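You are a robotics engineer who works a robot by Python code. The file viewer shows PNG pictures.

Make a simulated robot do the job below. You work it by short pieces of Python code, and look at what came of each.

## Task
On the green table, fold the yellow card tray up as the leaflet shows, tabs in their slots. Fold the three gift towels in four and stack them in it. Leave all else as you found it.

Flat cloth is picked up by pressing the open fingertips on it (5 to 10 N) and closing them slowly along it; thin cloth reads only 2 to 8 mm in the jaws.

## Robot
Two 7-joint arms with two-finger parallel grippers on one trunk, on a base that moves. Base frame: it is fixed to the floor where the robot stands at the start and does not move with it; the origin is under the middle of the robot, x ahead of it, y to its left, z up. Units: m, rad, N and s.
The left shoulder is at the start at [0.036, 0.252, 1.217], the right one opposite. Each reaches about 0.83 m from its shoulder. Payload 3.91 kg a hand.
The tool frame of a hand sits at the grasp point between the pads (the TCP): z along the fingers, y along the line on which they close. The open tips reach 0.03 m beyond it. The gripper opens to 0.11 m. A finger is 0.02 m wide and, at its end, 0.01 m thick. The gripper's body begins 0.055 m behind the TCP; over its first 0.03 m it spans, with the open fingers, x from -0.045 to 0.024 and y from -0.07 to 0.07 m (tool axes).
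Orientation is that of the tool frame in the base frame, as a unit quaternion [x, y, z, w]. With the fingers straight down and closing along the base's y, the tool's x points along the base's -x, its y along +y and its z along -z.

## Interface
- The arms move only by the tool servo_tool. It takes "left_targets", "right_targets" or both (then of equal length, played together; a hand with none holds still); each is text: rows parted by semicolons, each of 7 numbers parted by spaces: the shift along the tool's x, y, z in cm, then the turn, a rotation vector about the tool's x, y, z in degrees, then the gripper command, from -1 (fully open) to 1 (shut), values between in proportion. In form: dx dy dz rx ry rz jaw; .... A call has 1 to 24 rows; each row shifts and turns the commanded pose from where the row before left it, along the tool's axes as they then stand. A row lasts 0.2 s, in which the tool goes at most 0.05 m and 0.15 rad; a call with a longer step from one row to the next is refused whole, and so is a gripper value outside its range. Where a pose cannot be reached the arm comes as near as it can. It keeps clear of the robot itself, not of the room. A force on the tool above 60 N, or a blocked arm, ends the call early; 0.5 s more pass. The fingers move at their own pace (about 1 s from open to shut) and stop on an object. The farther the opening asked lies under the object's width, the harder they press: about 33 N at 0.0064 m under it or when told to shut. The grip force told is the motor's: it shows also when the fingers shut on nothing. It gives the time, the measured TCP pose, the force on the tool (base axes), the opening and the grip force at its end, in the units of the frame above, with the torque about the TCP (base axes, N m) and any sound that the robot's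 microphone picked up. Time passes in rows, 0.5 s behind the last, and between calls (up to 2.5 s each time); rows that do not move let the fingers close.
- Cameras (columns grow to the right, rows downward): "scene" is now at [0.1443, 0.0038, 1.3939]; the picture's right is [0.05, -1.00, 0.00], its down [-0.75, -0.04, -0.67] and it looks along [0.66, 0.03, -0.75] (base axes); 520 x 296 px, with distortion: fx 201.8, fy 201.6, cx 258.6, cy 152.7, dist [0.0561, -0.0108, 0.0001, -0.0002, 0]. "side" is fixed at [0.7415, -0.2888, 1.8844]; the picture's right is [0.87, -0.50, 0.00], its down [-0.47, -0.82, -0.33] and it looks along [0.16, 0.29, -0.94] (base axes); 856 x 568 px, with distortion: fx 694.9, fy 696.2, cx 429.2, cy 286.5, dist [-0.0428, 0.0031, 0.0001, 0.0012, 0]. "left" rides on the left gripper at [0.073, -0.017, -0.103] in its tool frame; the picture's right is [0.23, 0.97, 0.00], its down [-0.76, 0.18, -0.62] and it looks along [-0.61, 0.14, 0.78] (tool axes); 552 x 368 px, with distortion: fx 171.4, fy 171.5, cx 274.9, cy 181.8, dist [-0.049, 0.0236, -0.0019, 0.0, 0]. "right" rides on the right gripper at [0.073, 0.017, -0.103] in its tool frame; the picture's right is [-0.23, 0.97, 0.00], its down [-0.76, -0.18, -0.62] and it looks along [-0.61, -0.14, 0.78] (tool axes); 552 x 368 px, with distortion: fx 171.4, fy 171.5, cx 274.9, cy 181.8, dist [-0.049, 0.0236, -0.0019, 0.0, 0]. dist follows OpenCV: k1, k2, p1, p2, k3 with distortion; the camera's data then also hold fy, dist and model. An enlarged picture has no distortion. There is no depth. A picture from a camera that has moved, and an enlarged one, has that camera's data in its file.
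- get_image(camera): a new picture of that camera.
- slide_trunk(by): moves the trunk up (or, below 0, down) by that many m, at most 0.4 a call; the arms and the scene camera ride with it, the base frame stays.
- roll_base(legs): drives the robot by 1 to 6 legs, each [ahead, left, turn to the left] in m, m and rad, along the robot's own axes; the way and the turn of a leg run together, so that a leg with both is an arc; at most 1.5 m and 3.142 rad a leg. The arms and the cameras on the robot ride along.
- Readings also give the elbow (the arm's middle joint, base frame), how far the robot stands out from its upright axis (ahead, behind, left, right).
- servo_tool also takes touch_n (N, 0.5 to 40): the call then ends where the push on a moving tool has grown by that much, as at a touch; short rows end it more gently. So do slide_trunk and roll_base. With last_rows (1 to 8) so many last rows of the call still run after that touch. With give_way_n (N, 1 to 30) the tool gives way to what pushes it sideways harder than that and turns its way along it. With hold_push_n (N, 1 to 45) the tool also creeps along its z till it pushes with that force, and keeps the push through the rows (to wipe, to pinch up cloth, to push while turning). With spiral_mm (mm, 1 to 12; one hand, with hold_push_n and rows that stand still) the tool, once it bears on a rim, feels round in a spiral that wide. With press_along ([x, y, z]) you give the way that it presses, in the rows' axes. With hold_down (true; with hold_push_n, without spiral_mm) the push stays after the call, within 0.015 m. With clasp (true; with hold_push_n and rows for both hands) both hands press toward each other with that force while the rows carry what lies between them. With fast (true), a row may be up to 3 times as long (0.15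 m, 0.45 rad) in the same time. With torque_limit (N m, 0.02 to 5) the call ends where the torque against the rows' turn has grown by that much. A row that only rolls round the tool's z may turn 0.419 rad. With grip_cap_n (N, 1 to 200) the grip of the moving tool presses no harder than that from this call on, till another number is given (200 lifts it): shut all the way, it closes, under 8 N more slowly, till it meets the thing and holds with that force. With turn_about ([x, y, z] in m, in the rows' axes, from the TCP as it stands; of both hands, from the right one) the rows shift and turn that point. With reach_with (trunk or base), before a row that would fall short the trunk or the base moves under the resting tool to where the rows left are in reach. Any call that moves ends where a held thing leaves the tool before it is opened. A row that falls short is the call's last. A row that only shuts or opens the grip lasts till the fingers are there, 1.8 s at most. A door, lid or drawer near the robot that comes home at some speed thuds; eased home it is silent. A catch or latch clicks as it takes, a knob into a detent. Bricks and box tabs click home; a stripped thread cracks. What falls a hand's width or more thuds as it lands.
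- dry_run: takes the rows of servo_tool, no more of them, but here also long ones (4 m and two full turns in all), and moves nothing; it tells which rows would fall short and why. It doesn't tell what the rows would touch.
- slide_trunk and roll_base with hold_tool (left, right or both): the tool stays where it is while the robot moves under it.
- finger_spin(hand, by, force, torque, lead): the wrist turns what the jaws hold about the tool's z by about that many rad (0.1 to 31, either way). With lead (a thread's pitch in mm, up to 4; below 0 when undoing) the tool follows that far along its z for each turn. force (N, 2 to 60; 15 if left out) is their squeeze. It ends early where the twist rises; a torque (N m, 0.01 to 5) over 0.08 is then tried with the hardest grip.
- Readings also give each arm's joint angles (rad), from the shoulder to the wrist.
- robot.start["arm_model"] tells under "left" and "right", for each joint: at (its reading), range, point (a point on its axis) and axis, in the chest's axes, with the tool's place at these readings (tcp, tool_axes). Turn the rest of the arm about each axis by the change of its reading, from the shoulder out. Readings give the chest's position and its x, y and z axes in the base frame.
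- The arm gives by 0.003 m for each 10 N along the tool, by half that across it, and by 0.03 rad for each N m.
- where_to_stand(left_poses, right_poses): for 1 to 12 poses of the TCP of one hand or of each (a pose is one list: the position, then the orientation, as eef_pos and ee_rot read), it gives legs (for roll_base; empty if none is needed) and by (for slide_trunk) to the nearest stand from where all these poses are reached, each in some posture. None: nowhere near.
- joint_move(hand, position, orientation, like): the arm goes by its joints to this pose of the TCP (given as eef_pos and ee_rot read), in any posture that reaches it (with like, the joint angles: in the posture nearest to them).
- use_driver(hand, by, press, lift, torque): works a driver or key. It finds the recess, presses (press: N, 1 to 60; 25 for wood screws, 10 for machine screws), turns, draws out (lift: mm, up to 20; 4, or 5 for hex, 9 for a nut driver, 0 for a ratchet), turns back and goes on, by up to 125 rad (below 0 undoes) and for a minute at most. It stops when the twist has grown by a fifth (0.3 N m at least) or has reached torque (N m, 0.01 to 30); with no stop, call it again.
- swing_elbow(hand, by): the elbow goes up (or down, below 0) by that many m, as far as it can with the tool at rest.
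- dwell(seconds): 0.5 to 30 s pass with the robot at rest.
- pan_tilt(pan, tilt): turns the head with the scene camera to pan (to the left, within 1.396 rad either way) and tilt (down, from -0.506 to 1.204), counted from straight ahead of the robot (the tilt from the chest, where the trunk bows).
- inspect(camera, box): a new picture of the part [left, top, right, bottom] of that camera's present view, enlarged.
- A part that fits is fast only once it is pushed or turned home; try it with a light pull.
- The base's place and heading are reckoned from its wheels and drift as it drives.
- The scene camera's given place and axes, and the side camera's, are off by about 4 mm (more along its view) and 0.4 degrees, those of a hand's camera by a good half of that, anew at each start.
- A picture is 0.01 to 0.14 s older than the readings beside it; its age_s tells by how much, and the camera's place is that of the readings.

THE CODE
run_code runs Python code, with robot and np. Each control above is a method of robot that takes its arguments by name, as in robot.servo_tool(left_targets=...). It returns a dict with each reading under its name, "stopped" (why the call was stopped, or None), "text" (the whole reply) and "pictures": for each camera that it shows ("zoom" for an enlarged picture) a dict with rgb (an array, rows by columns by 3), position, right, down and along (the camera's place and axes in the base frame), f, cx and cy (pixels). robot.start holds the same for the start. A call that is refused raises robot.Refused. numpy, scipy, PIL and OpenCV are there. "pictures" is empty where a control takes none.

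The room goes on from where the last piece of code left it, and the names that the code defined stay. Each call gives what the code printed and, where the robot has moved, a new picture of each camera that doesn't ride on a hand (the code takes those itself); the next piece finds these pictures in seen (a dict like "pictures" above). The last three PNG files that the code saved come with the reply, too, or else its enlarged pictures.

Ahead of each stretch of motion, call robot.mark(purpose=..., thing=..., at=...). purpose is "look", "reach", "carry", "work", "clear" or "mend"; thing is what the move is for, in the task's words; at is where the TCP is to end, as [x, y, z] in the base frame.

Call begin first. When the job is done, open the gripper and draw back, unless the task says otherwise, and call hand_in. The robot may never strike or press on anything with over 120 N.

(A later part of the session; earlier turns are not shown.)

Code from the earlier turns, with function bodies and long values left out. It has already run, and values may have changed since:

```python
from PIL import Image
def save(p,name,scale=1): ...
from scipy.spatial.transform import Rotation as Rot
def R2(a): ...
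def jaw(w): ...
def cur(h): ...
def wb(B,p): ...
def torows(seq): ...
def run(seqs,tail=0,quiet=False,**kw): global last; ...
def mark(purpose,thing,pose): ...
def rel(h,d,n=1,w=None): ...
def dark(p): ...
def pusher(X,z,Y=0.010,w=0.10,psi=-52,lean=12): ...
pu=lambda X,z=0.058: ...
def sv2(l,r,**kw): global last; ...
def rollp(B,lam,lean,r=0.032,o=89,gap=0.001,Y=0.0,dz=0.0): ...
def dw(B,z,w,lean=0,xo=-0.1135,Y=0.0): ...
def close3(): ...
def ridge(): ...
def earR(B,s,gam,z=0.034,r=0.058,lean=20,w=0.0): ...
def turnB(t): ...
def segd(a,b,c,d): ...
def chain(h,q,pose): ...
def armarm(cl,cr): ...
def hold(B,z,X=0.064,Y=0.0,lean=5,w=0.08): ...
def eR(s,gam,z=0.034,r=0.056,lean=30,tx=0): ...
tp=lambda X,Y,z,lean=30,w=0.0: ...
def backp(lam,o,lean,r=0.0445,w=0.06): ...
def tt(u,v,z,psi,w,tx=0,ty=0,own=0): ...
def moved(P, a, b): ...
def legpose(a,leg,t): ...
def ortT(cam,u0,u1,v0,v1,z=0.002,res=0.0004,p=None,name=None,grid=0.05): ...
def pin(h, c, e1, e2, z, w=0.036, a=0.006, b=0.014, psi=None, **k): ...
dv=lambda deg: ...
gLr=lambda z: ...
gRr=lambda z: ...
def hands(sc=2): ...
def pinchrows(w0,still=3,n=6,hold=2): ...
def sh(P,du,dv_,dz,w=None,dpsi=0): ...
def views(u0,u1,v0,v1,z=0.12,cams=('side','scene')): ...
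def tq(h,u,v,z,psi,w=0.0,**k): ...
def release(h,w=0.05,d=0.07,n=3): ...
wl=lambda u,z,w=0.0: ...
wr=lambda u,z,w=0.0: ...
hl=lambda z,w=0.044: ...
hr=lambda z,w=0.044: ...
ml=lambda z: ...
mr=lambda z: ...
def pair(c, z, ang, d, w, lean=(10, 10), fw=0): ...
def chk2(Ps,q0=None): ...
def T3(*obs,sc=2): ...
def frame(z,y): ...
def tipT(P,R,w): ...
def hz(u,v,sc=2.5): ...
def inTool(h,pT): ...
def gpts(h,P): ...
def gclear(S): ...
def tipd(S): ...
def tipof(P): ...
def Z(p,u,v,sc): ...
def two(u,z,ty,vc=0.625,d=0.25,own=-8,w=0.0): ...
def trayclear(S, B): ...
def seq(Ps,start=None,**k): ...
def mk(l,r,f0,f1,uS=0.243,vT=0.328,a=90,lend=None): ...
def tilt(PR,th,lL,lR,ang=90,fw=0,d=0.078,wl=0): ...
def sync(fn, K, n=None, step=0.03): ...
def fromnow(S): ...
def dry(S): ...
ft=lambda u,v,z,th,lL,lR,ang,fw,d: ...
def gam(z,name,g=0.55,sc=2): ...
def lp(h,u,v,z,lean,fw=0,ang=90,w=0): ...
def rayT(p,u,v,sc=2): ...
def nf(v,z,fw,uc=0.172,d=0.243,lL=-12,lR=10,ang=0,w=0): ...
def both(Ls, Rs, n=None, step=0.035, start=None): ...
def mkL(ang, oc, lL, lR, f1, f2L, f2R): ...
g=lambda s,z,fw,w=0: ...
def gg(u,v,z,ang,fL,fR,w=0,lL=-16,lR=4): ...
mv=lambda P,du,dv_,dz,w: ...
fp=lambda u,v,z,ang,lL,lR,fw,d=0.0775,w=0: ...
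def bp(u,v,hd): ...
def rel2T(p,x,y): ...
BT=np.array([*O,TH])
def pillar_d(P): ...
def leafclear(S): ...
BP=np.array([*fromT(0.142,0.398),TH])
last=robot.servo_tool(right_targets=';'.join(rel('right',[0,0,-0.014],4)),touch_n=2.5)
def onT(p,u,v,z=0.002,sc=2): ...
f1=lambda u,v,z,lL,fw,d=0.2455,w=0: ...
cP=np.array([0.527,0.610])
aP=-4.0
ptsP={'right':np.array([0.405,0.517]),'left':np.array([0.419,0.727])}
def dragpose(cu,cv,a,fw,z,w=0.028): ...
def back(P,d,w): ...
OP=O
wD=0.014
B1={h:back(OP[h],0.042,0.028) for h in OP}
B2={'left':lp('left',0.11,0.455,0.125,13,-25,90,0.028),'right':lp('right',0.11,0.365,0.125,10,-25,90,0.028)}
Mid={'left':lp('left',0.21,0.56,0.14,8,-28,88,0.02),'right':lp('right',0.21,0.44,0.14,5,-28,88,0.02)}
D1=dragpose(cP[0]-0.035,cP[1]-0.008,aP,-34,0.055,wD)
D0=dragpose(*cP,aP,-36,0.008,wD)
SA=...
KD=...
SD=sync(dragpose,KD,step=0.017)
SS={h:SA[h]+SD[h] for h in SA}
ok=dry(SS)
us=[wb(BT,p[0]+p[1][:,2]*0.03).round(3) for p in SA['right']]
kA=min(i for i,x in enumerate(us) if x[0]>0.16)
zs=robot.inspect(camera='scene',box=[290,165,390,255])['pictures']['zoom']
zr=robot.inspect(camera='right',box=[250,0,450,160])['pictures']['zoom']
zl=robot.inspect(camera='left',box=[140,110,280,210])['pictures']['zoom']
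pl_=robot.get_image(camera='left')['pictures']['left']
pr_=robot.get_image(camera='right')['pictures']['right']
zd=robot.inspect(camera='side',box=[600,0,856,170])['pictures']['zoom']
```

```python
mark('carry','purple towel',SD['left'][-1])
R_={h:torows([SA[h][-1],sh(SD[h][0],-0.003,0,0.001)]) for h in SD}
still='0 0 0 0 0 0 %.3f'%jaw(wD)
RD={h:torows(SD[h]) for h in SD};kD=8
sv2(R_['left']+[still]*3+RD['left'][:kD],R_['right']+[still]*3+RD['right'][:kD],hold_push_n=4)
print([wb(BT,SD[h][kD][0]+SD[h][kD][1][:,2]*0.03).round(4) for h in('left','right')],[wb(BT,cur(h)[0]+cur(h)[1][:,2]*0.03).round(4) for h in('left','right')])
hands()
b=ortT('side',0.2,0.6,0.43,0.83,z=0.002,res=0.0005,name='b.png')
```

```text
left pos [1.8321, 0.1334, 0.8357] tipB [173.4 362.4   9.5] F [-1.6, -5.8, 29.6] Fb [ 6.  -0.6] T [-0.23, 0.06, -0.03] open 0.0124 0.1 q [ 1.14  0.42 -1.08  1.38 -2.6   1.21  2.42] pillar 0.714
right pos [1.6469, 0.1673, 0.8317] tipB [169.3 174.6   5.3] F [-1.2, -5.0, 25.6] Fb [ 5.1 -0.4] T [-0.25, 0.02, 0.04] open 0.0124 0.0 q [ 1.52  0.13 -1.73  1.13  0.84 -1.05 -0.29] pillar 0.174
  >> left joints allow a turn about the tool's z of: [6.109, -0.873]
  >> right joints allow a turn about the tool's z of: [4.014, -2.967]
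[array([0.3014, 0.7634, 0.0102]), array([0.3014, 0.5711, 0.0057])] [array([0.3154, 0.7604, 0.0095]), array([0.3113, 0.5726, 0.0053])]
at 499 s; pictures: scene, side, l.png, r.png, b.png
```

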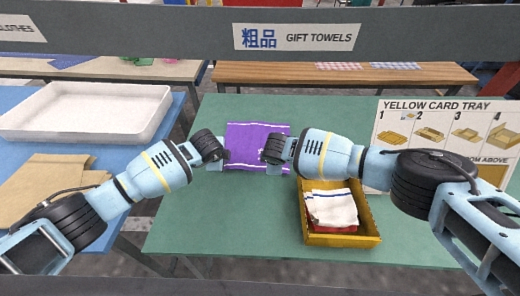

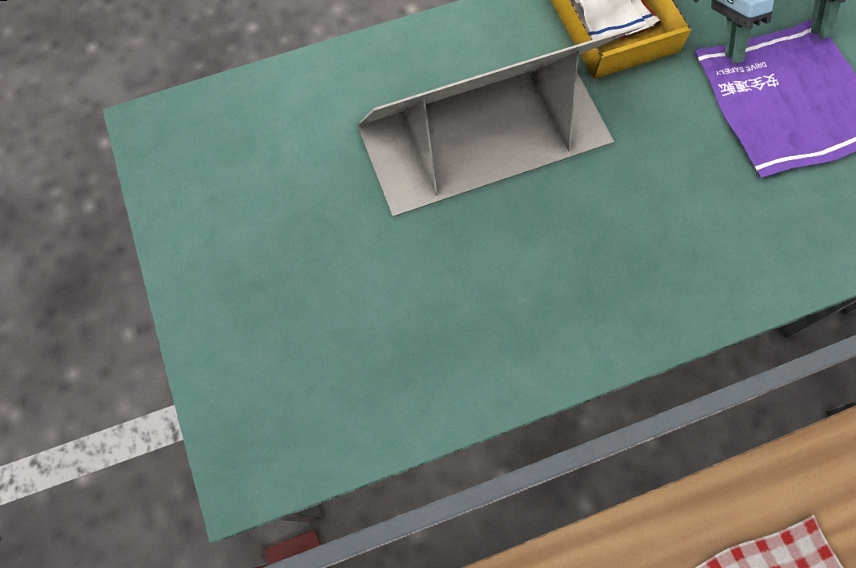

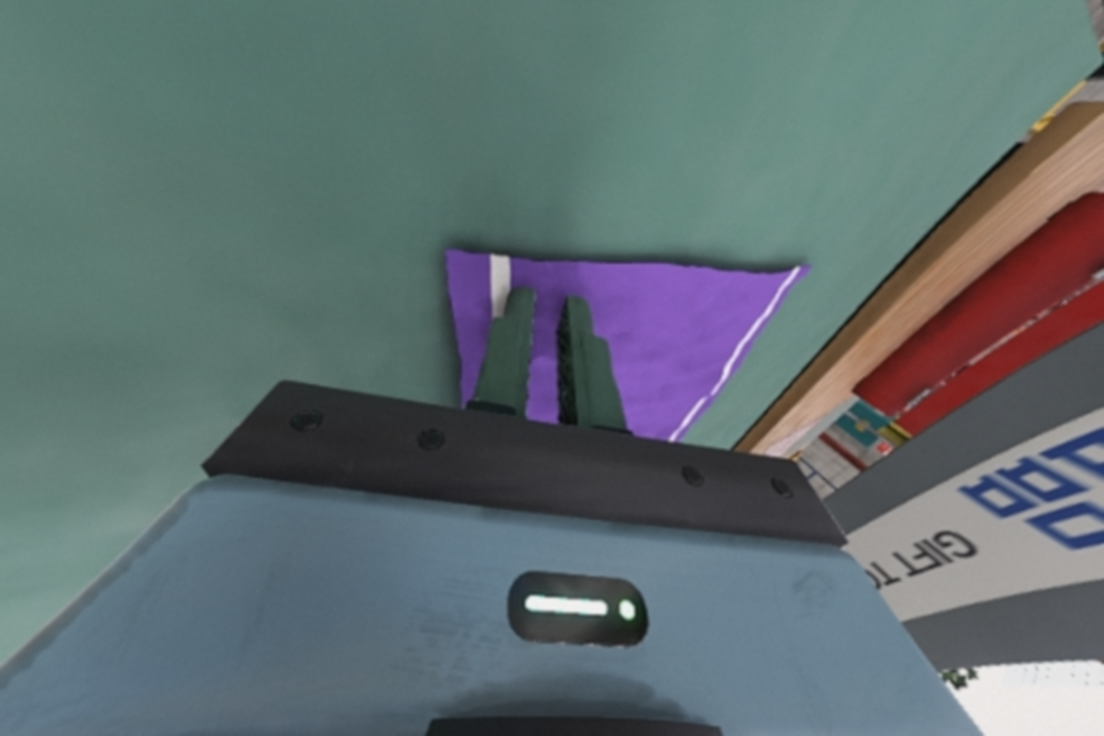

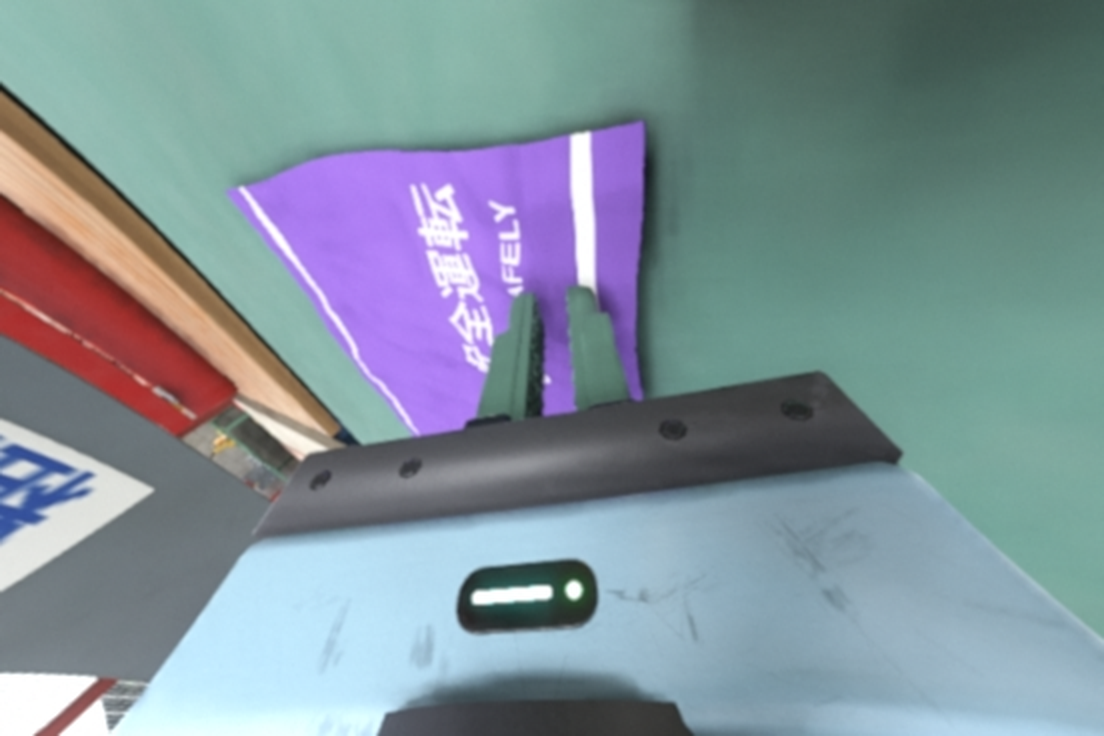

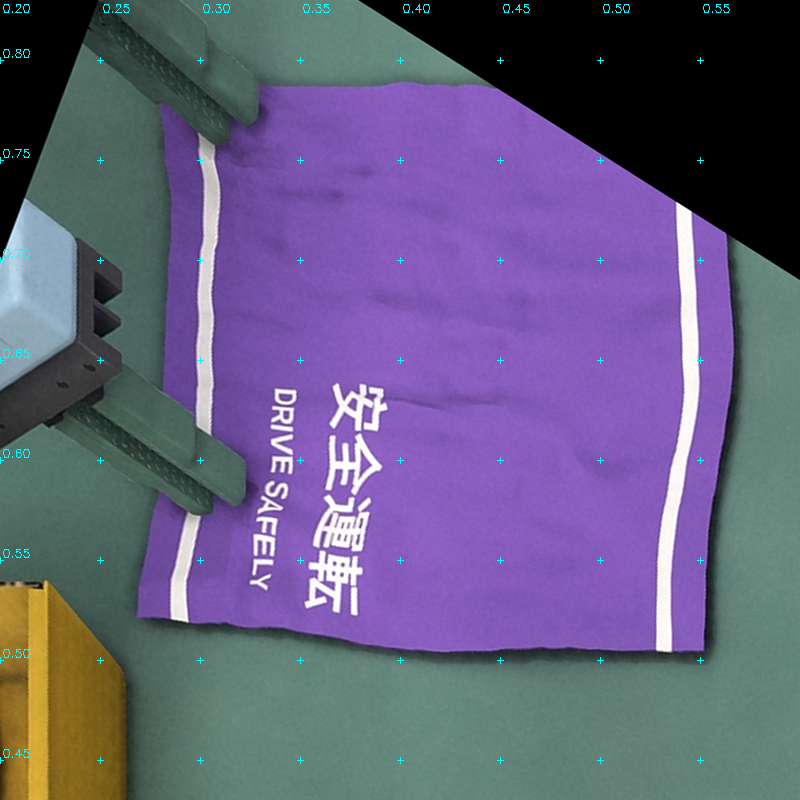

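```python
r0=robot.dwell(seconds=0.5) if False else None
tp={h:wb(BT,cur(h)[0]+cur(h)[1][:,2]*0.03) for h in('left','right')}
off=wD/2+0.01;c0=np.array([0.415,0.645]);fw0=-27.3
cp={h:tp[h][:2]-np.array([off*np.cos(np.radians(fw0)),0]) for h in tp}
def drag2(cu,cv,a,fw,sp,dz):
    out={}
    for h,s in(('left',1),('right',-1)):
        p=np.array([cu,cv])+R2(np.radians(a))@(cp[h]-c0+[0,s*sp/2])+np.array([off*np.cos(np.radians(fw)),0])
        out[h]=lp(h,p[0],p[1],tp[h][2]+dz+off*(abs(np.sin(np.radians(fw)))-abs(np.sin(np.radians(fw0)))),0,fw,89.3+a*0.5,wD)
    return out
KD2=[(*c0,0,fw0,0,0),(0.403,0.646,0.2,-25.5,0.0005,0.0065),(0.35,0.651,1.5,-18,0.003,0.0065),(0.29,0.654,2.6,-11,0.004,0.0065),(0.178,0.655,2.8,-6,0.004,0.0065)]
SD2=fromnow(sync(drag2,KD2,step=0.015))
print(len(SD2['left']),[Rot.from_matrix(cur(h)[1].T@drag2(*KD2[0])[h][1]).as_rotvec(degrees=True).round(1) for h in tp])
ok=dry(SD2);gclear(SD2);trayclear(SD2,BP);leafclear(SD2)
q=chk2([{h:SD2[h][i] for h in SD2} for i in list(range(0,len(SD2['left']),3))+[-1]])
```

```text
17 [array([1.9, 0.5, 0.3]), array([-0.9,  0.4, -0.1])]
every row is in reach
hand-hand min 0.088 at 1; lowest body 0.047
tray clearance 0.023 ('right', 0, array([0.078, 0.08 , 0.09 ]))
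leaflet clearance 0.188
err 0.0000 0.0000 ext 0.533 0.572 armarm 0.189 pillar 0.163 [ 1.14  0.42 -1.08  1.38 -2.6   1.21  2.42] [ 1.52  0.13 -1.73  1.14  0.84 -1.05 -0.29]
err 0.0000 0.0000 ext 0.511 0.553 armarm 0.190 pillar 0.160 [ 1.13  0.46 -1.07  1.49 -2.49  1.38  2.43] [ 1.53  0.18 -1.71  1.26  0.95 -1.16 -0.31]
err 0.0000 0.0000 ext 0.487 0.534 armarm 0.191 pillar 0.160 [ 1.09  0.51 -1.06  1.61 -2.43  1.49  2.48] [ 1.53  0.21 -1.7   1.37  1.03 -1.23 -0.29]
err 0.0000 0.0000 ext 0.460 0.510 armarm 0.192 pillar 0.163 [ 1.05  0.55 -1.05  1.74 -2.38  1.58  2.54] [ 1.52  0.25 -1.7   1.5   1.06 -1.29 -0.24]
err 0.0000 0.0000 ext 0.429 0.483 armarm 0.192 pillar 0.169 [ 0.99  0.6  -1.06  1.87 -2.36  1.64  2.61] [ 1.5   0.28 -1.71  1.63  1.07 -1.34 -0.15]
err 0.0000 0.0000 ext 0.395 0.453 armarm 0.192 pillar 0.177 [ 0.93  0.64 -1.07  2.01 -2.37  1.68  2.69] [ 1.48  0.31 -1.73  1.76  1.05 -1.38 -0.04]
err 0.0000 0.0000 ext 0.383 0.443 armarm 0.192 pillar 0.180 [ 0.91  0.66 -1.07  2.05 -2.38  1.69  2.72] [ 1.47  0.31 -1.74  1.81  1.03 -1.4  -0.  ]
at 499 s; pictures: scene, side
```

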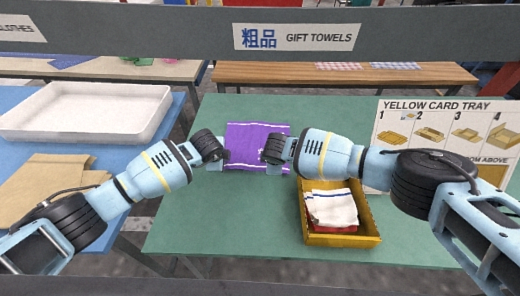

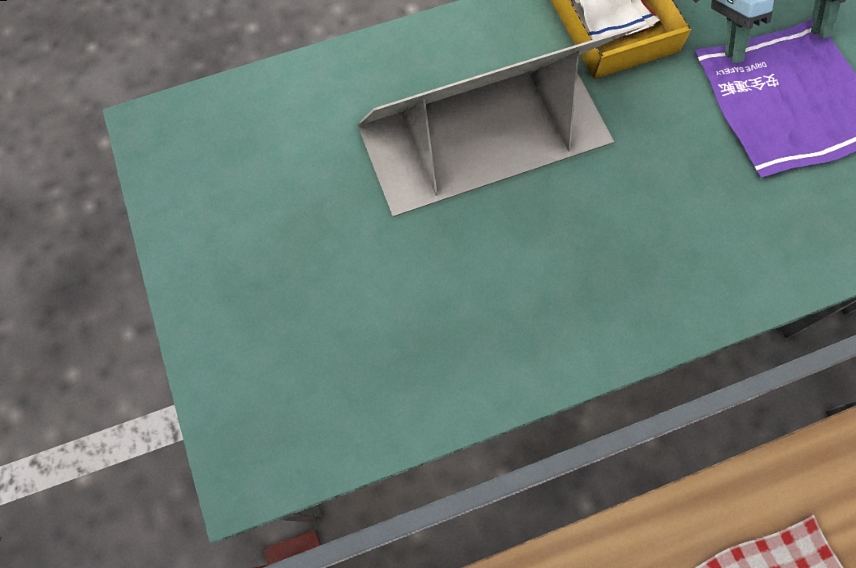

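```python
sv2(rel('left',(0,0,0.006)),rel('right',(0,0,0.005)))
fz=[last[h+'_wrist_force'][2] for h in('left','right')];print(fz)
if max(fz)<14:
    tp={h:wb(BT,cur(h)[0]+cur(h)[1][:,2]*0.03) for h in('left','right')};print(tp)
    cp={h:tp[h][:2]-np.array([off*np.cos(np.radians(fw0)),0]) for h in tp}
    KD2=[(*c0,0,fw0,0,0),(0.403,0.646,0.2,-25.5,0.0005,0),(0.35,0.651,1.5,-18,0.003,0),(0.29,0.654,2.6,-11,0.004,0),(0.178,0.655,2.8,-6,0.004,0)]
    SD2=fromnow(sync(drag2,KD2,step=0.015))
    run({h:[SD2[h][0]]+SD2[h] for h in SD2},hold_push_n=4)
hands()
b=ortT('scene',-0.02,0.40,0.43,0.85,z=0.002,res=0.0005,name='b.png')
```

```text
left pos [1.8323, 0.134, 0.8362] tipB [172.5 362.6   9.9] F [-1.5, -3.5, 18.8] Fb [ 3.7 -0.9] T [-0.17, 0.07, -0.03] open 0.0134 0.2 q [ 1.14  0.42 -1.08  1.38 -2.59  1.22  2.42] pillar 0.714
right pos [1.6472, 0.1686, 0.8318] tipB [167.8 174.7   5.3] F [-0.4, -3.3, 16.4] Fb [3.3 0.1] T [-0.15, 0.02, 0.03] open 0.0134 0.0 q [ 1.52  0.14 -1.73  1.15  0.85 -1.06 -0.29] pillar 0.172
  >> left joints allow a turn about the tool's z of: [6.109, -0.873]
  >> right joints allow a turn about the tool's z of: [4.014, -2.967]
[18.8, 16.4]
at 500 s; pictures: scene, side, l.png, r.png, b.png
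```

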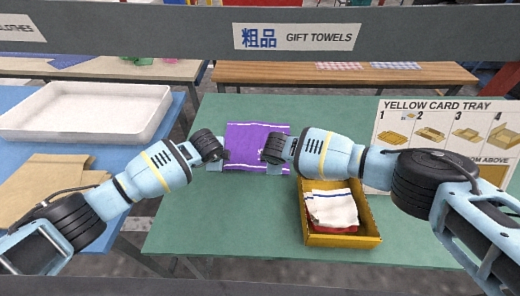

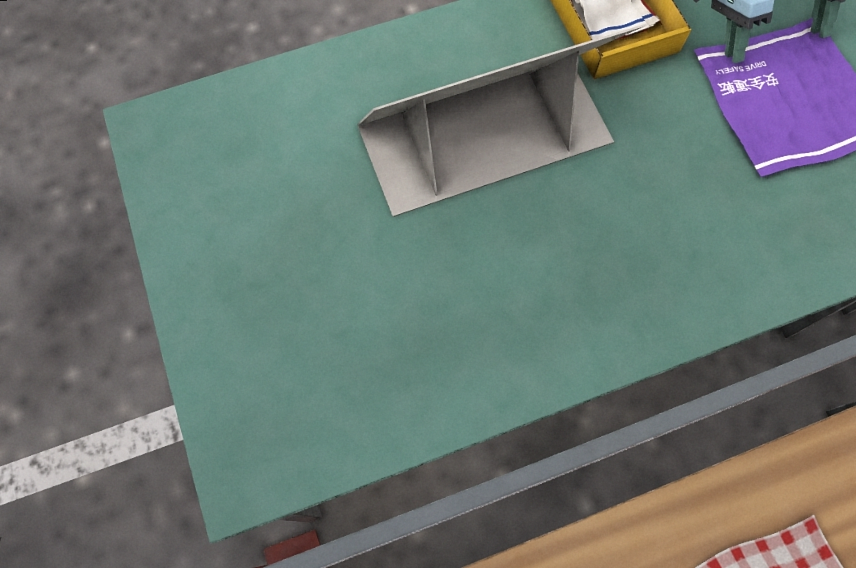

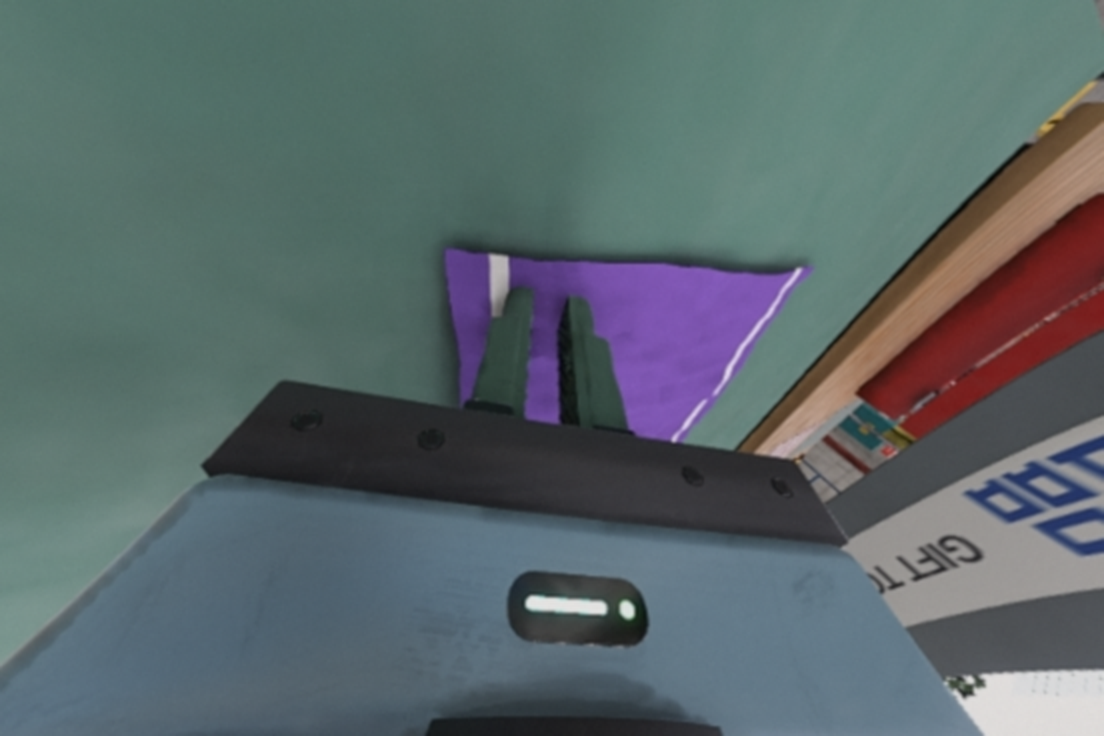

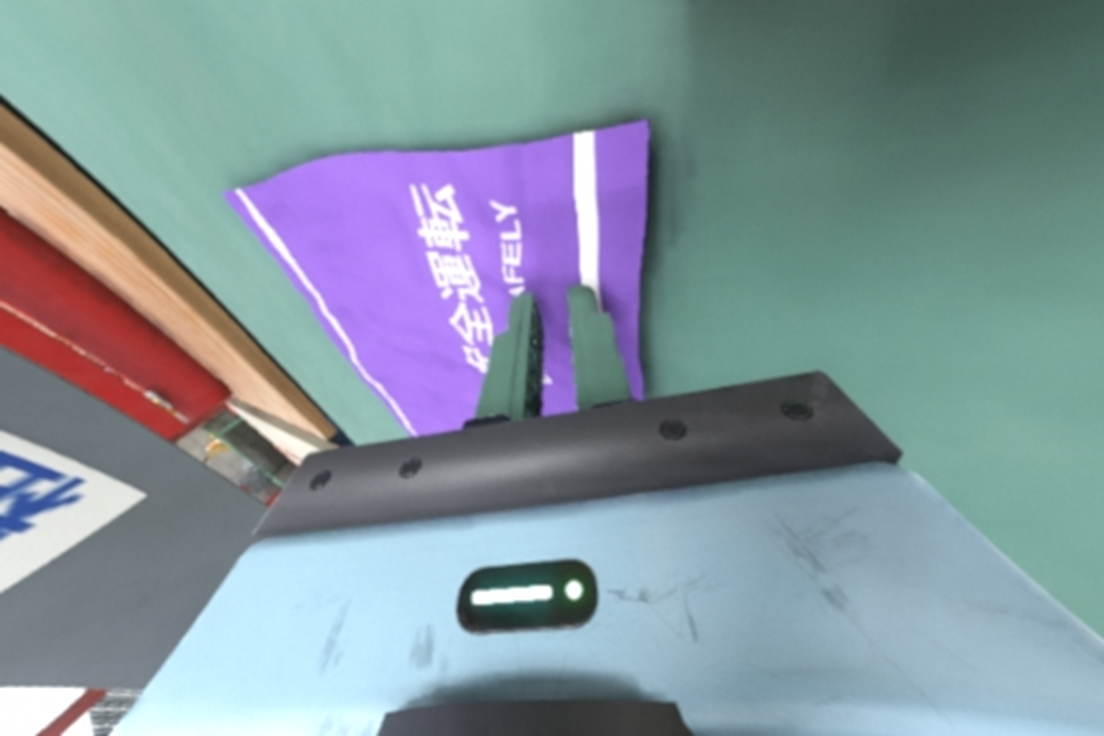

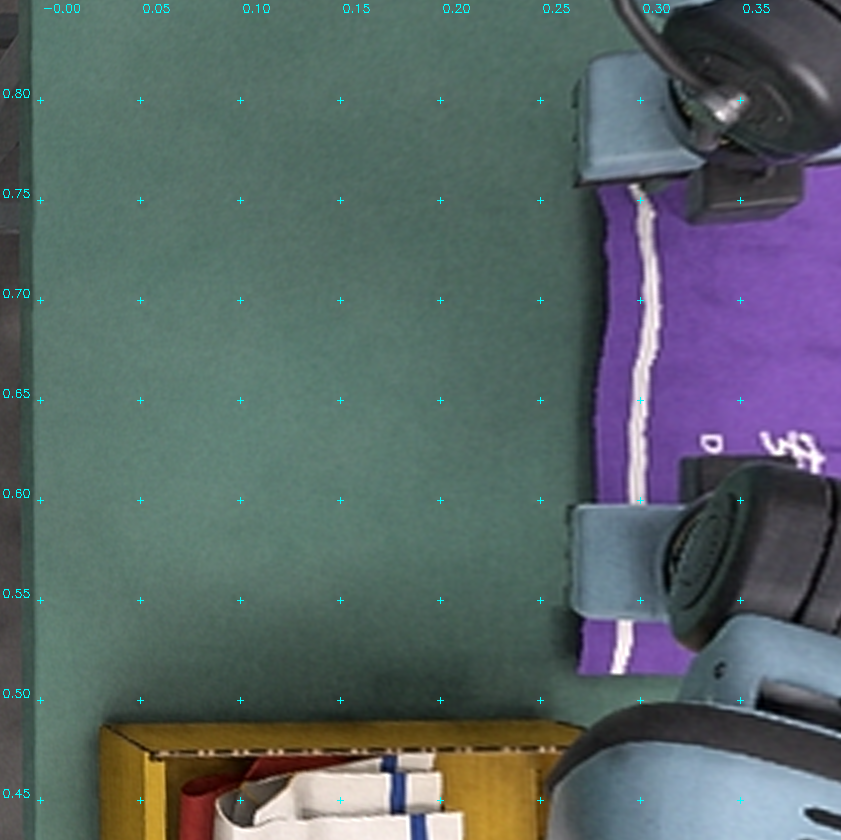

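```python
tp={h:wb(BT,cur(h)[0]+cur(h)[1][:,2]*0.03) for h in('left','right')}
cp={h:tp[h][:2]-np.array([off*np.cos(np.radians(fw0)),0]) for h in tp}
KD2=[(*c0,0,fw0,0,0),(0.403,0.646,0.2,-25.5,0.0005,0),(0.35,0.651,1.5,-18,0.003,0.0005),(0.29,0.654,2.6,-11,0.004,0.001),(0.179,0.655,2.8,-6,0.004,0.0013)]
SD2=sync(drag2,KD2,step=0.015)
lift={'left':0.0063,'right':0.005}
SD2={h:[cur(h)]+[sh(P,0,0,lift[h]) for P in SD2[h][1:]] for h in SD2}
run(SD2)
hands()
b=ortT('scene',-0.02,0.40,0.43,0.85,z=0.002,res=0.0005,name='b.png')
```

```text
left pos [1.8769, 0.3601, 0.8355] tipB [-69.8 370.9   5.6] F [0.2, -0.2, -0.3] Fb [0.2 0.2] T [0.02, 0.03, 0.0] open 0.0154 0.0 q [ 0.9   0.66 -1.07  2.05 -2.37  1.7   2.72] pillar 0.805
right pos [1.6839, 0.3864, 0.8298] tipB [-64.3 175.8  -0.1] F [0.1, 0.2, 0.2] Fb [-0.2  0.1] T [-0.03, 0.0, 0.01] open 0.015 0.0 q [ 1.46  0.31 -1.74  1.81  1.03 -1.39  0.  ] pillar 0.180
  >> left joints allow a turn about the tool's z of: [6.283, -0.698]
  >> right joints allow a turn about the tool's z of: [4.014, -3.142]
at 504 s; pictures: scene, side, l.png, r.png, b.png
```

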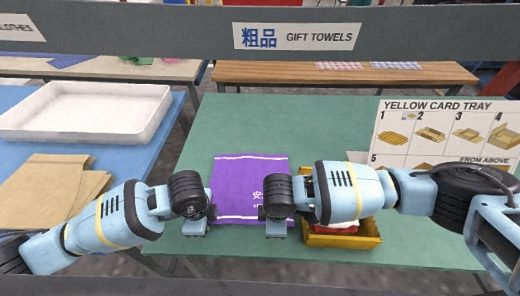

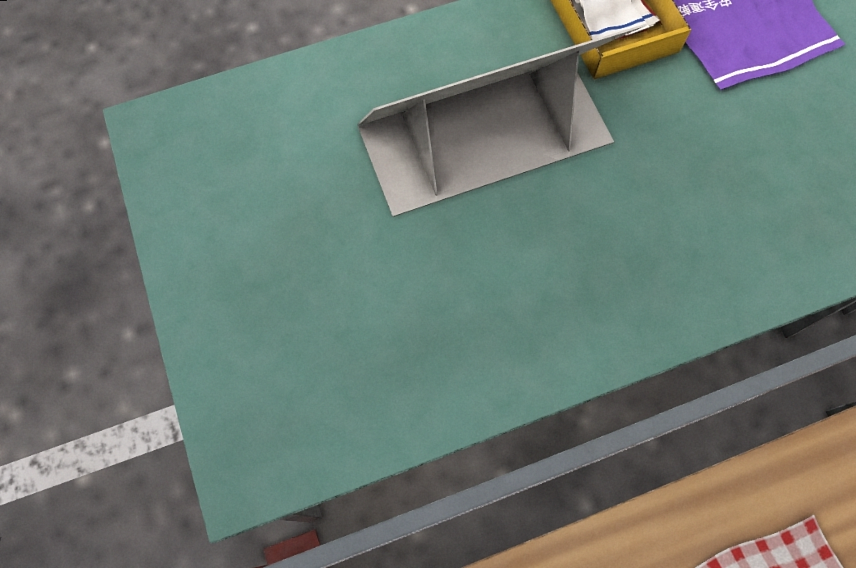

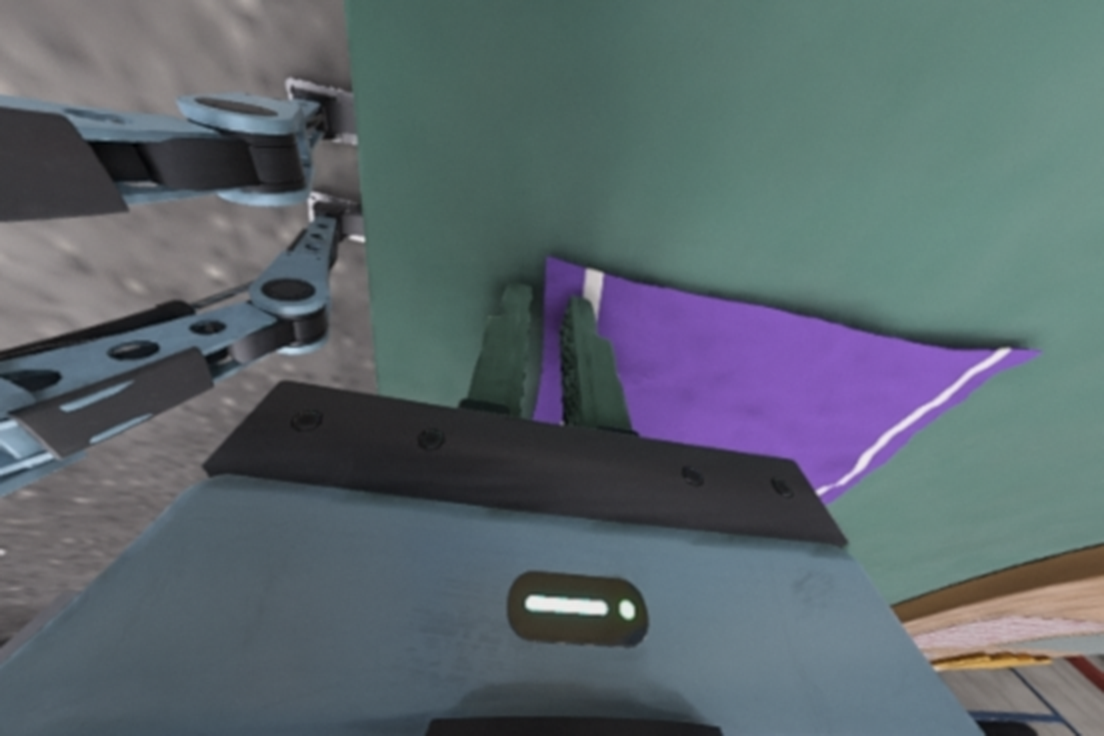

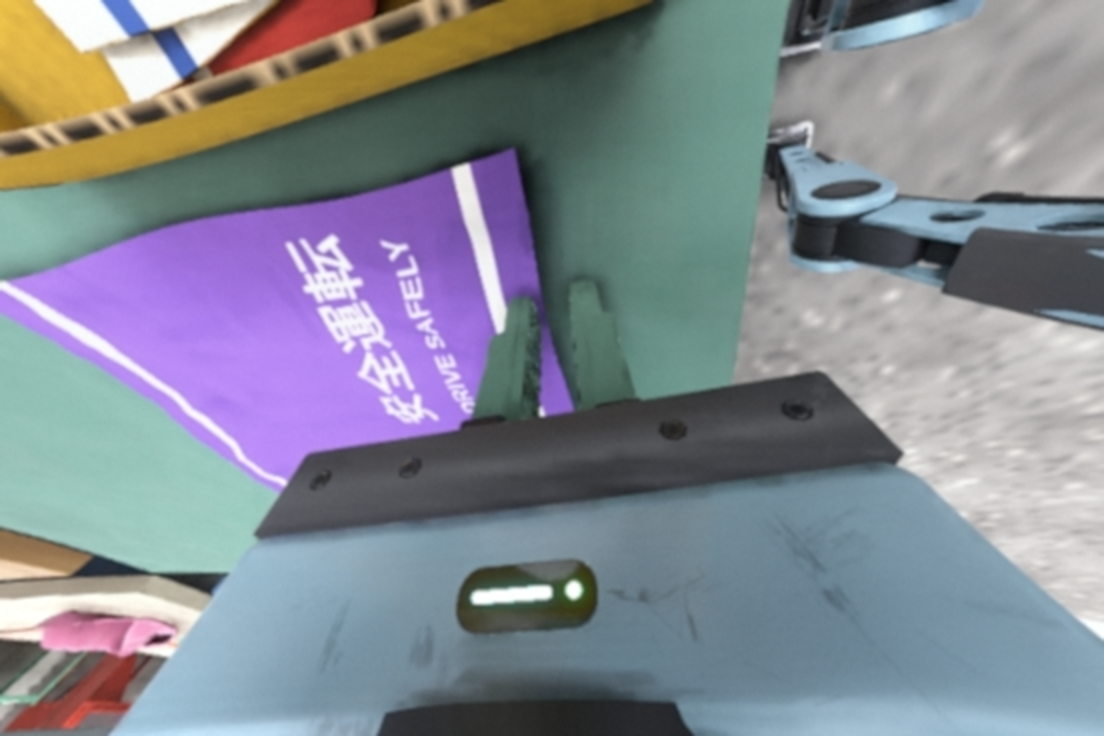

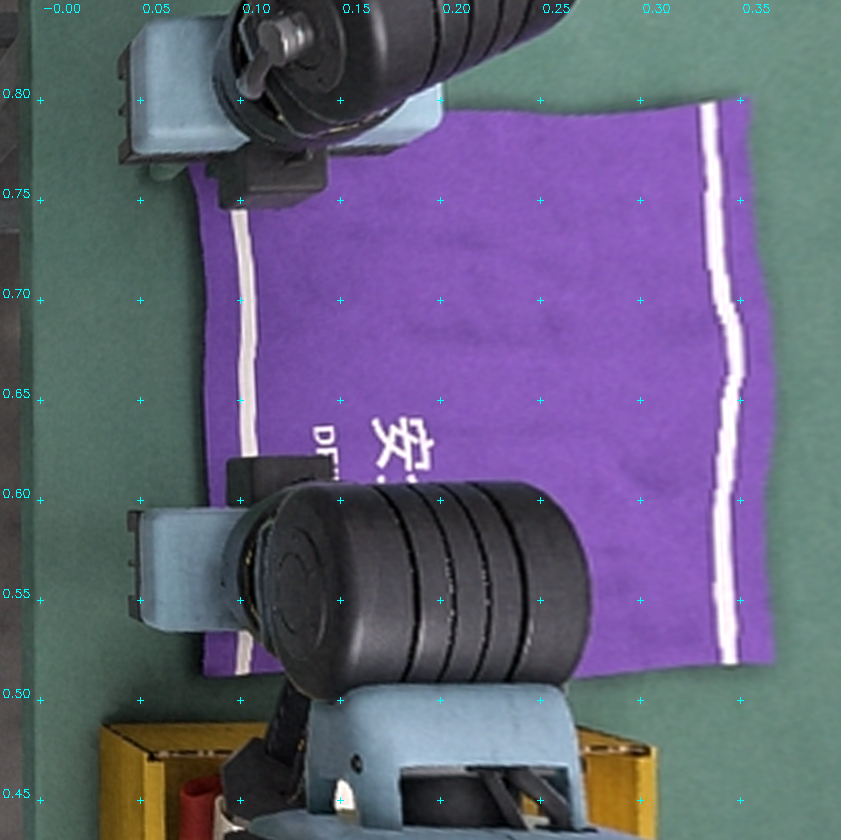

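```python
a=ortT('left',0.04,0.40,0.48,0.84,z=0.003,res=0.0005,name='a.png')
b=ortT('right',0.04,0.40,0.48,0.84,z=0.003,res=0.0005,name='b.png')
c=ortT('side',0.04,0.40,0.48,0.84,z=0.003,res=0.0005,name='c.png')
```

```text
at 504 s; pictures: a.png, b.png, c.png
```

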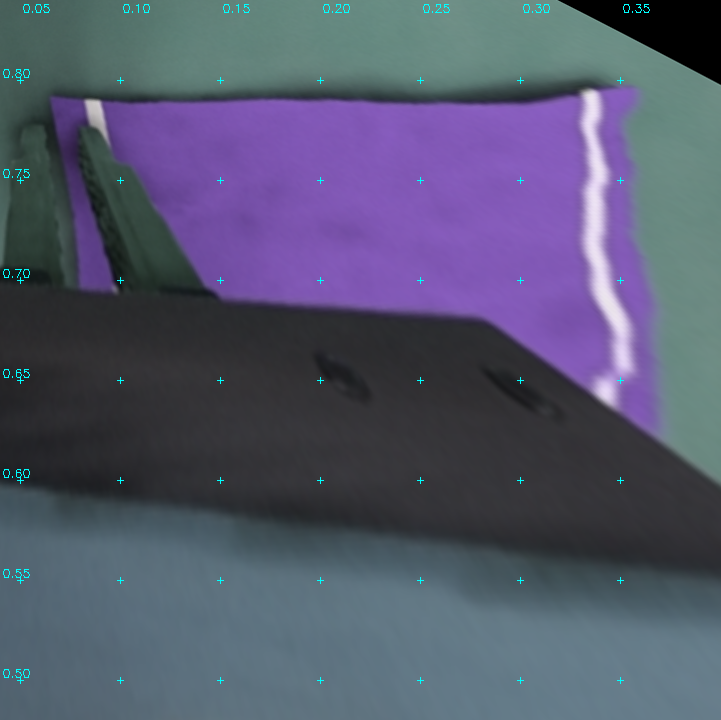

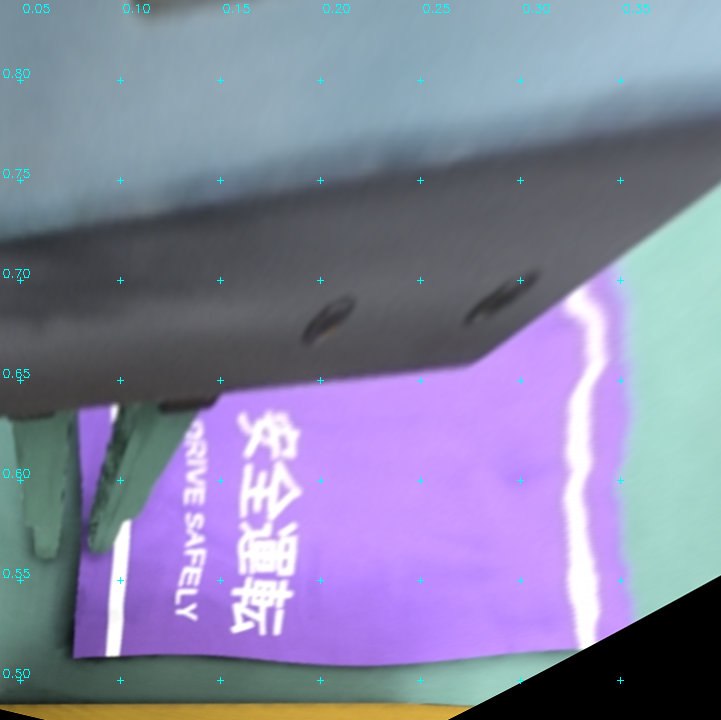

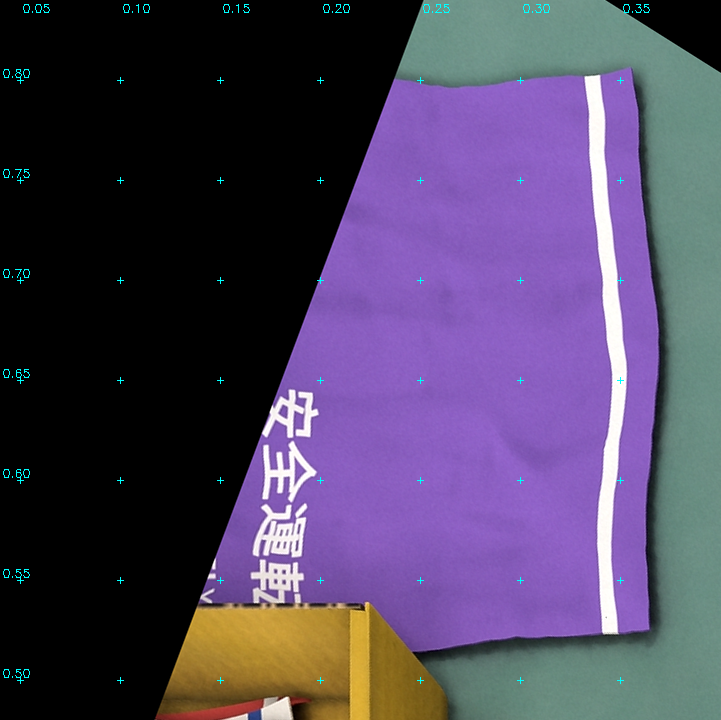

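```python
cF=(0.2215,0.6565);AW=1.1;LL=-19
G=pair(cF,0.009,AW,0.243,0.058,(LL,6));G1=pair(cF,0.035,AW,0.238,0.058,(LL,6))
M1={'left':tq('left',0.10,0.765,0.04,262,0.025,ty=-7),'right':tq('right',0.08,0.582,0.04,82,0.025,ty=-6)}
M2={'left':tq('left',0.24,0.725,0.06,218,0.05,ty=-13),'right':tq('right',0.092,0.625,0.055,38,0.05,ty=-6)}
SP=both([M1['left'],M2['left'],G1['left']],[M1['right'],M2['right'],G1['right']],step=0.03)
KF=[(*cF,0.0,LL,0),(0.205,0.70,0.07,-18,0),(0.175,0.74,0.14,-16,0)]
KL=[(0.175,0.74,0.14,-16,0),(0.172,0.718,0.123,-16,1),(0.17,0.686,0.103,-17,4),(0.169,0.648,0.068,-17,8),(0.168,0.616,0.036,-17,11),(0.168,0.598,0.018,-17,14)]
SF=sync(f1,KF+KL[1:],step=0.025)
SS={h:SP[h]+[G[h]]+SF[h] for h in SP}
print(len(SP['left']),len(SF['left']));ok=dry(SS);gclear(SS);trayclear(SS,BP);leafclear(SS)
q=chk2([{h:SS[h][i] for h in SS} for i in list(range(0,len(SS['left']),3))+[-1]])
print(Rot.from_matrix(cur('left')[1].T@M1['left'][1]).as_rotvec(degrees=True),Rot.from_matrix(M2['left'][1].T@G1['left'][1]).as_rotvec(degrees=True),Rot.from_matrix(M2['right'][1].T@G1['right'][1]).as_rotvec(degrees=True))
```

```text
19 16
every row is in reach
hand-hand min 0.052 at 9; lowest body 0.070
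tray clearance 0.023 ('right', 35, array([-0.094,  0.109,  0.082]))
leaflet clearance 0.207
err 0.0000 0.0000 ext 0.385 0.443 armarm 0.192 pillar 0.179 [ 0.9   0.66 -1.07  2.05 -2.37  1.7   2.72] [ 1.46  0.31 -1.74  1.81  1.03 -1.39  0.  ]
err 0.0001 0.0000 ext 0.399 0.434 armarm 0.175 pillar 0.176 [ 1.05  0.63 -1.08  1.99 -2.3   1.71  2.45] [ 1.49  0.29 -1.65  1.85  1.07 -1.49  0.26]
err 0.0000 0.0000 ext 0.436 0.443 armarm 0.160 pillar 0.175 [ 1.17  0.57 -1.13  1.84 -2.28  1.66  2.15] [ 1.46  0.25 -1.6   1.81  1.06 -1.54  0.51]
err 0.0000 0.0000 ext 0.475 0.454 armarm 0.155 pillar 0.176 [ 1.27  0.49 -1.18  1.67 -2.27  1.59  1.84] [ 1.44  0.21 -1.56  1.76  1.04 -1.57  0.75]
err 0.0000 0.0000 ext 0.514 0.465 armarm 0.158 pillar 0.180 [ 1.35  0.4  -1.24  1.47 -2.26  1.5   1.53] [ 1.4   0.16 -1.52  1.71  1.01 -1.6   0.98]
err 0.0001 0.0000 ext 0.555 0.477 armarm 0.151 pillar 0.188 [ 1.41  0.27 -1.3   1.25 -2.27  1.39  1.23] [ 1.36  0.12 -1.49  1.66  0.97 -1.62  1.21]
err 0.0002 0.0000 ext 0.596 0.491 armarm 0.131 pillar 0.199 [ 1.45  0.12 -1.36  0.96 -2.25  1.25  0.9 ] [ 1.32  0.08 -1.46  1.59  0.92 -1.62  1.43]
err 0.0000 0.0000 ext 0.597 0.499 armarm 0.134 pillar 0.207 [ 1.43  0.14 -1.36  0.95 -2.26  1.22  0.88] [ 1.29  0.05 -1.48  1.55  0.9  -1.6   1.44]
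err 0.0000 0.0001 ext 0.558 0.494 armarm 0.146 pillar 0.214 [ 1.49  0.31 -1.32  1.23 -2.2   1.38  0.92] [ 1.36 -0.06 -1.42  1.58  0.96 -1.73  1.51]
err 0.0001 0.0001 ext 0.520 0.492 armarm 0.157 pillar 0.234 [ 1.54  0.45 -1.26  1.44 -2.11  1.53  0.95] [ 1.42 -0.18 -1.36  1.59  1.02 -1.85  1.6 ]
err 0.0001 0.0000 ext 0.540 0.440 armarm 0.166 pillar 0.199 [ 1.52  0.27 -1.35  1.34 -2.21  1.52  1.03] [ 1.33  0.06 -1.39  1.82  0.96 -1.75  1.61]
err 0.0000 0.0000 ext 0.579 0.409 armarm 0.167 pillar 0.210 [ 1.48  0.06 -1.44  1.09 -2.29  1.49  1.05] [ 1.22  0.28 -1.41  1.95  0.88 -1.58  1.55]
err 0.0000 0.0001 ext 0.612 0.398 armarm 0.162 pillar 0.226 [ 1.46 -0.13 -1.49  0.81 -2.34  1.43  1.01] [ 1.15  0.43 -1.42  2.    0.83 -1.42  1.47]
[-2.4707 -0.3666  8.8476] [-1.6957  5.8727 36.9068] [-0.1106 -0.0381 36.906 ]
at 504 s; pictures: scene, side
```

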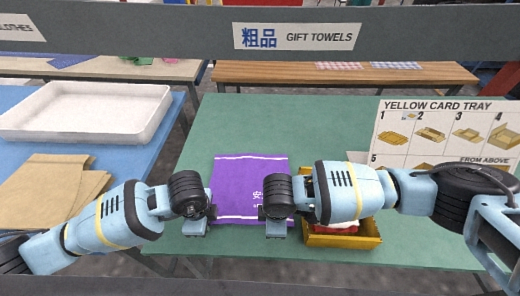

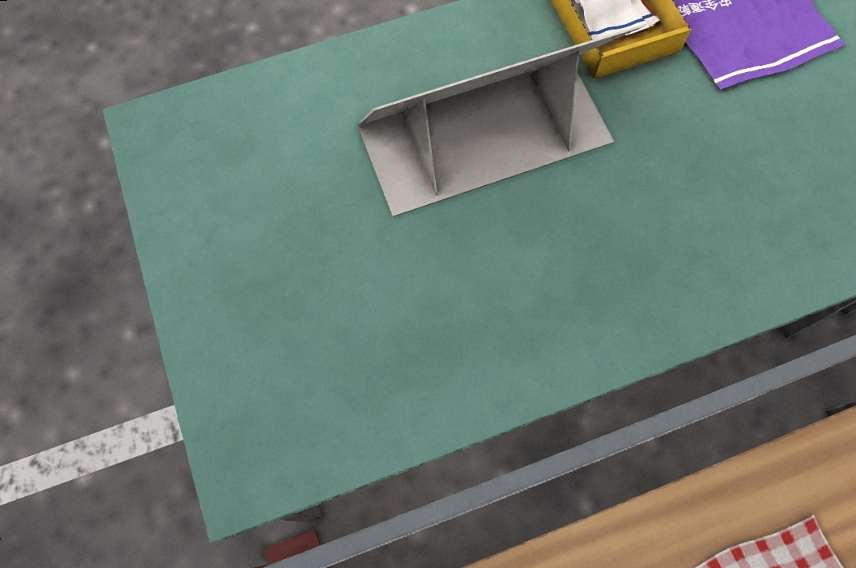

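```python
mark('reach','purple towel',G['left'])
run(SP)
a=ortT('left',0.22,0.42,0.48,0.84,z=0.003,res=0.0005,name='a.png')
b=ortT('right',0.02,0.22,0.48,0.84,z=0.003,res=0.0005,name='b.png')
Image.fromarray(np.concatenate([np.array(Image.open('b.png')),np.array(Image.open('a.png'))],1)).save('c.png')
hands()
print([wb(BT,cur(h)[0]+cur(h)[1][:,2]*0.03).round(4) for h in('left','right')],[wb(BT,G[h][0]+G[h][1][:,2]*0.03).round(4) for h in('left','right')])
```

```text
left pos [1.7263, 0.1211, 0.8678] tipB [197.7 260.6  39.4] F [0.6, 0.0, -0.4] Fb [-0.1  0.6] T [-0.03, 0.09, -0.02] open 0.0583 0.0 q [ 1.45  0.12 -1.35  0.96 -2.26  1.26  0.9 ] pillar 0.596
right pos [1.7589, 0.3489, 0.8631] tipB [-39.1 256.1  33.3] F [-0.3, 0.2, 0.0] Fb [-0.1 -0.3] T [-0.04, -0.04, 0.01] open 0.058 0.1 q [ 1.31  0.09 -1.45  1.59  0.93 -1.62  1.42] pillar 0.199
  >> left joints allow a turn about the tool's z of: [4.014, -2.269]
  >> right joints allow a turn about the tool's z of: [2.094, -4.538]
[array([0.3397, 0.6586, 0.0394]), array([0.1029, 0.6541, 0.0333])] [array([0.343 , 0.6588, 0.0138]), array([0.1   , 0.6542, 0.007 ])]
at 508 s; pictures: scene, side, c.png, l.png, r.png
```

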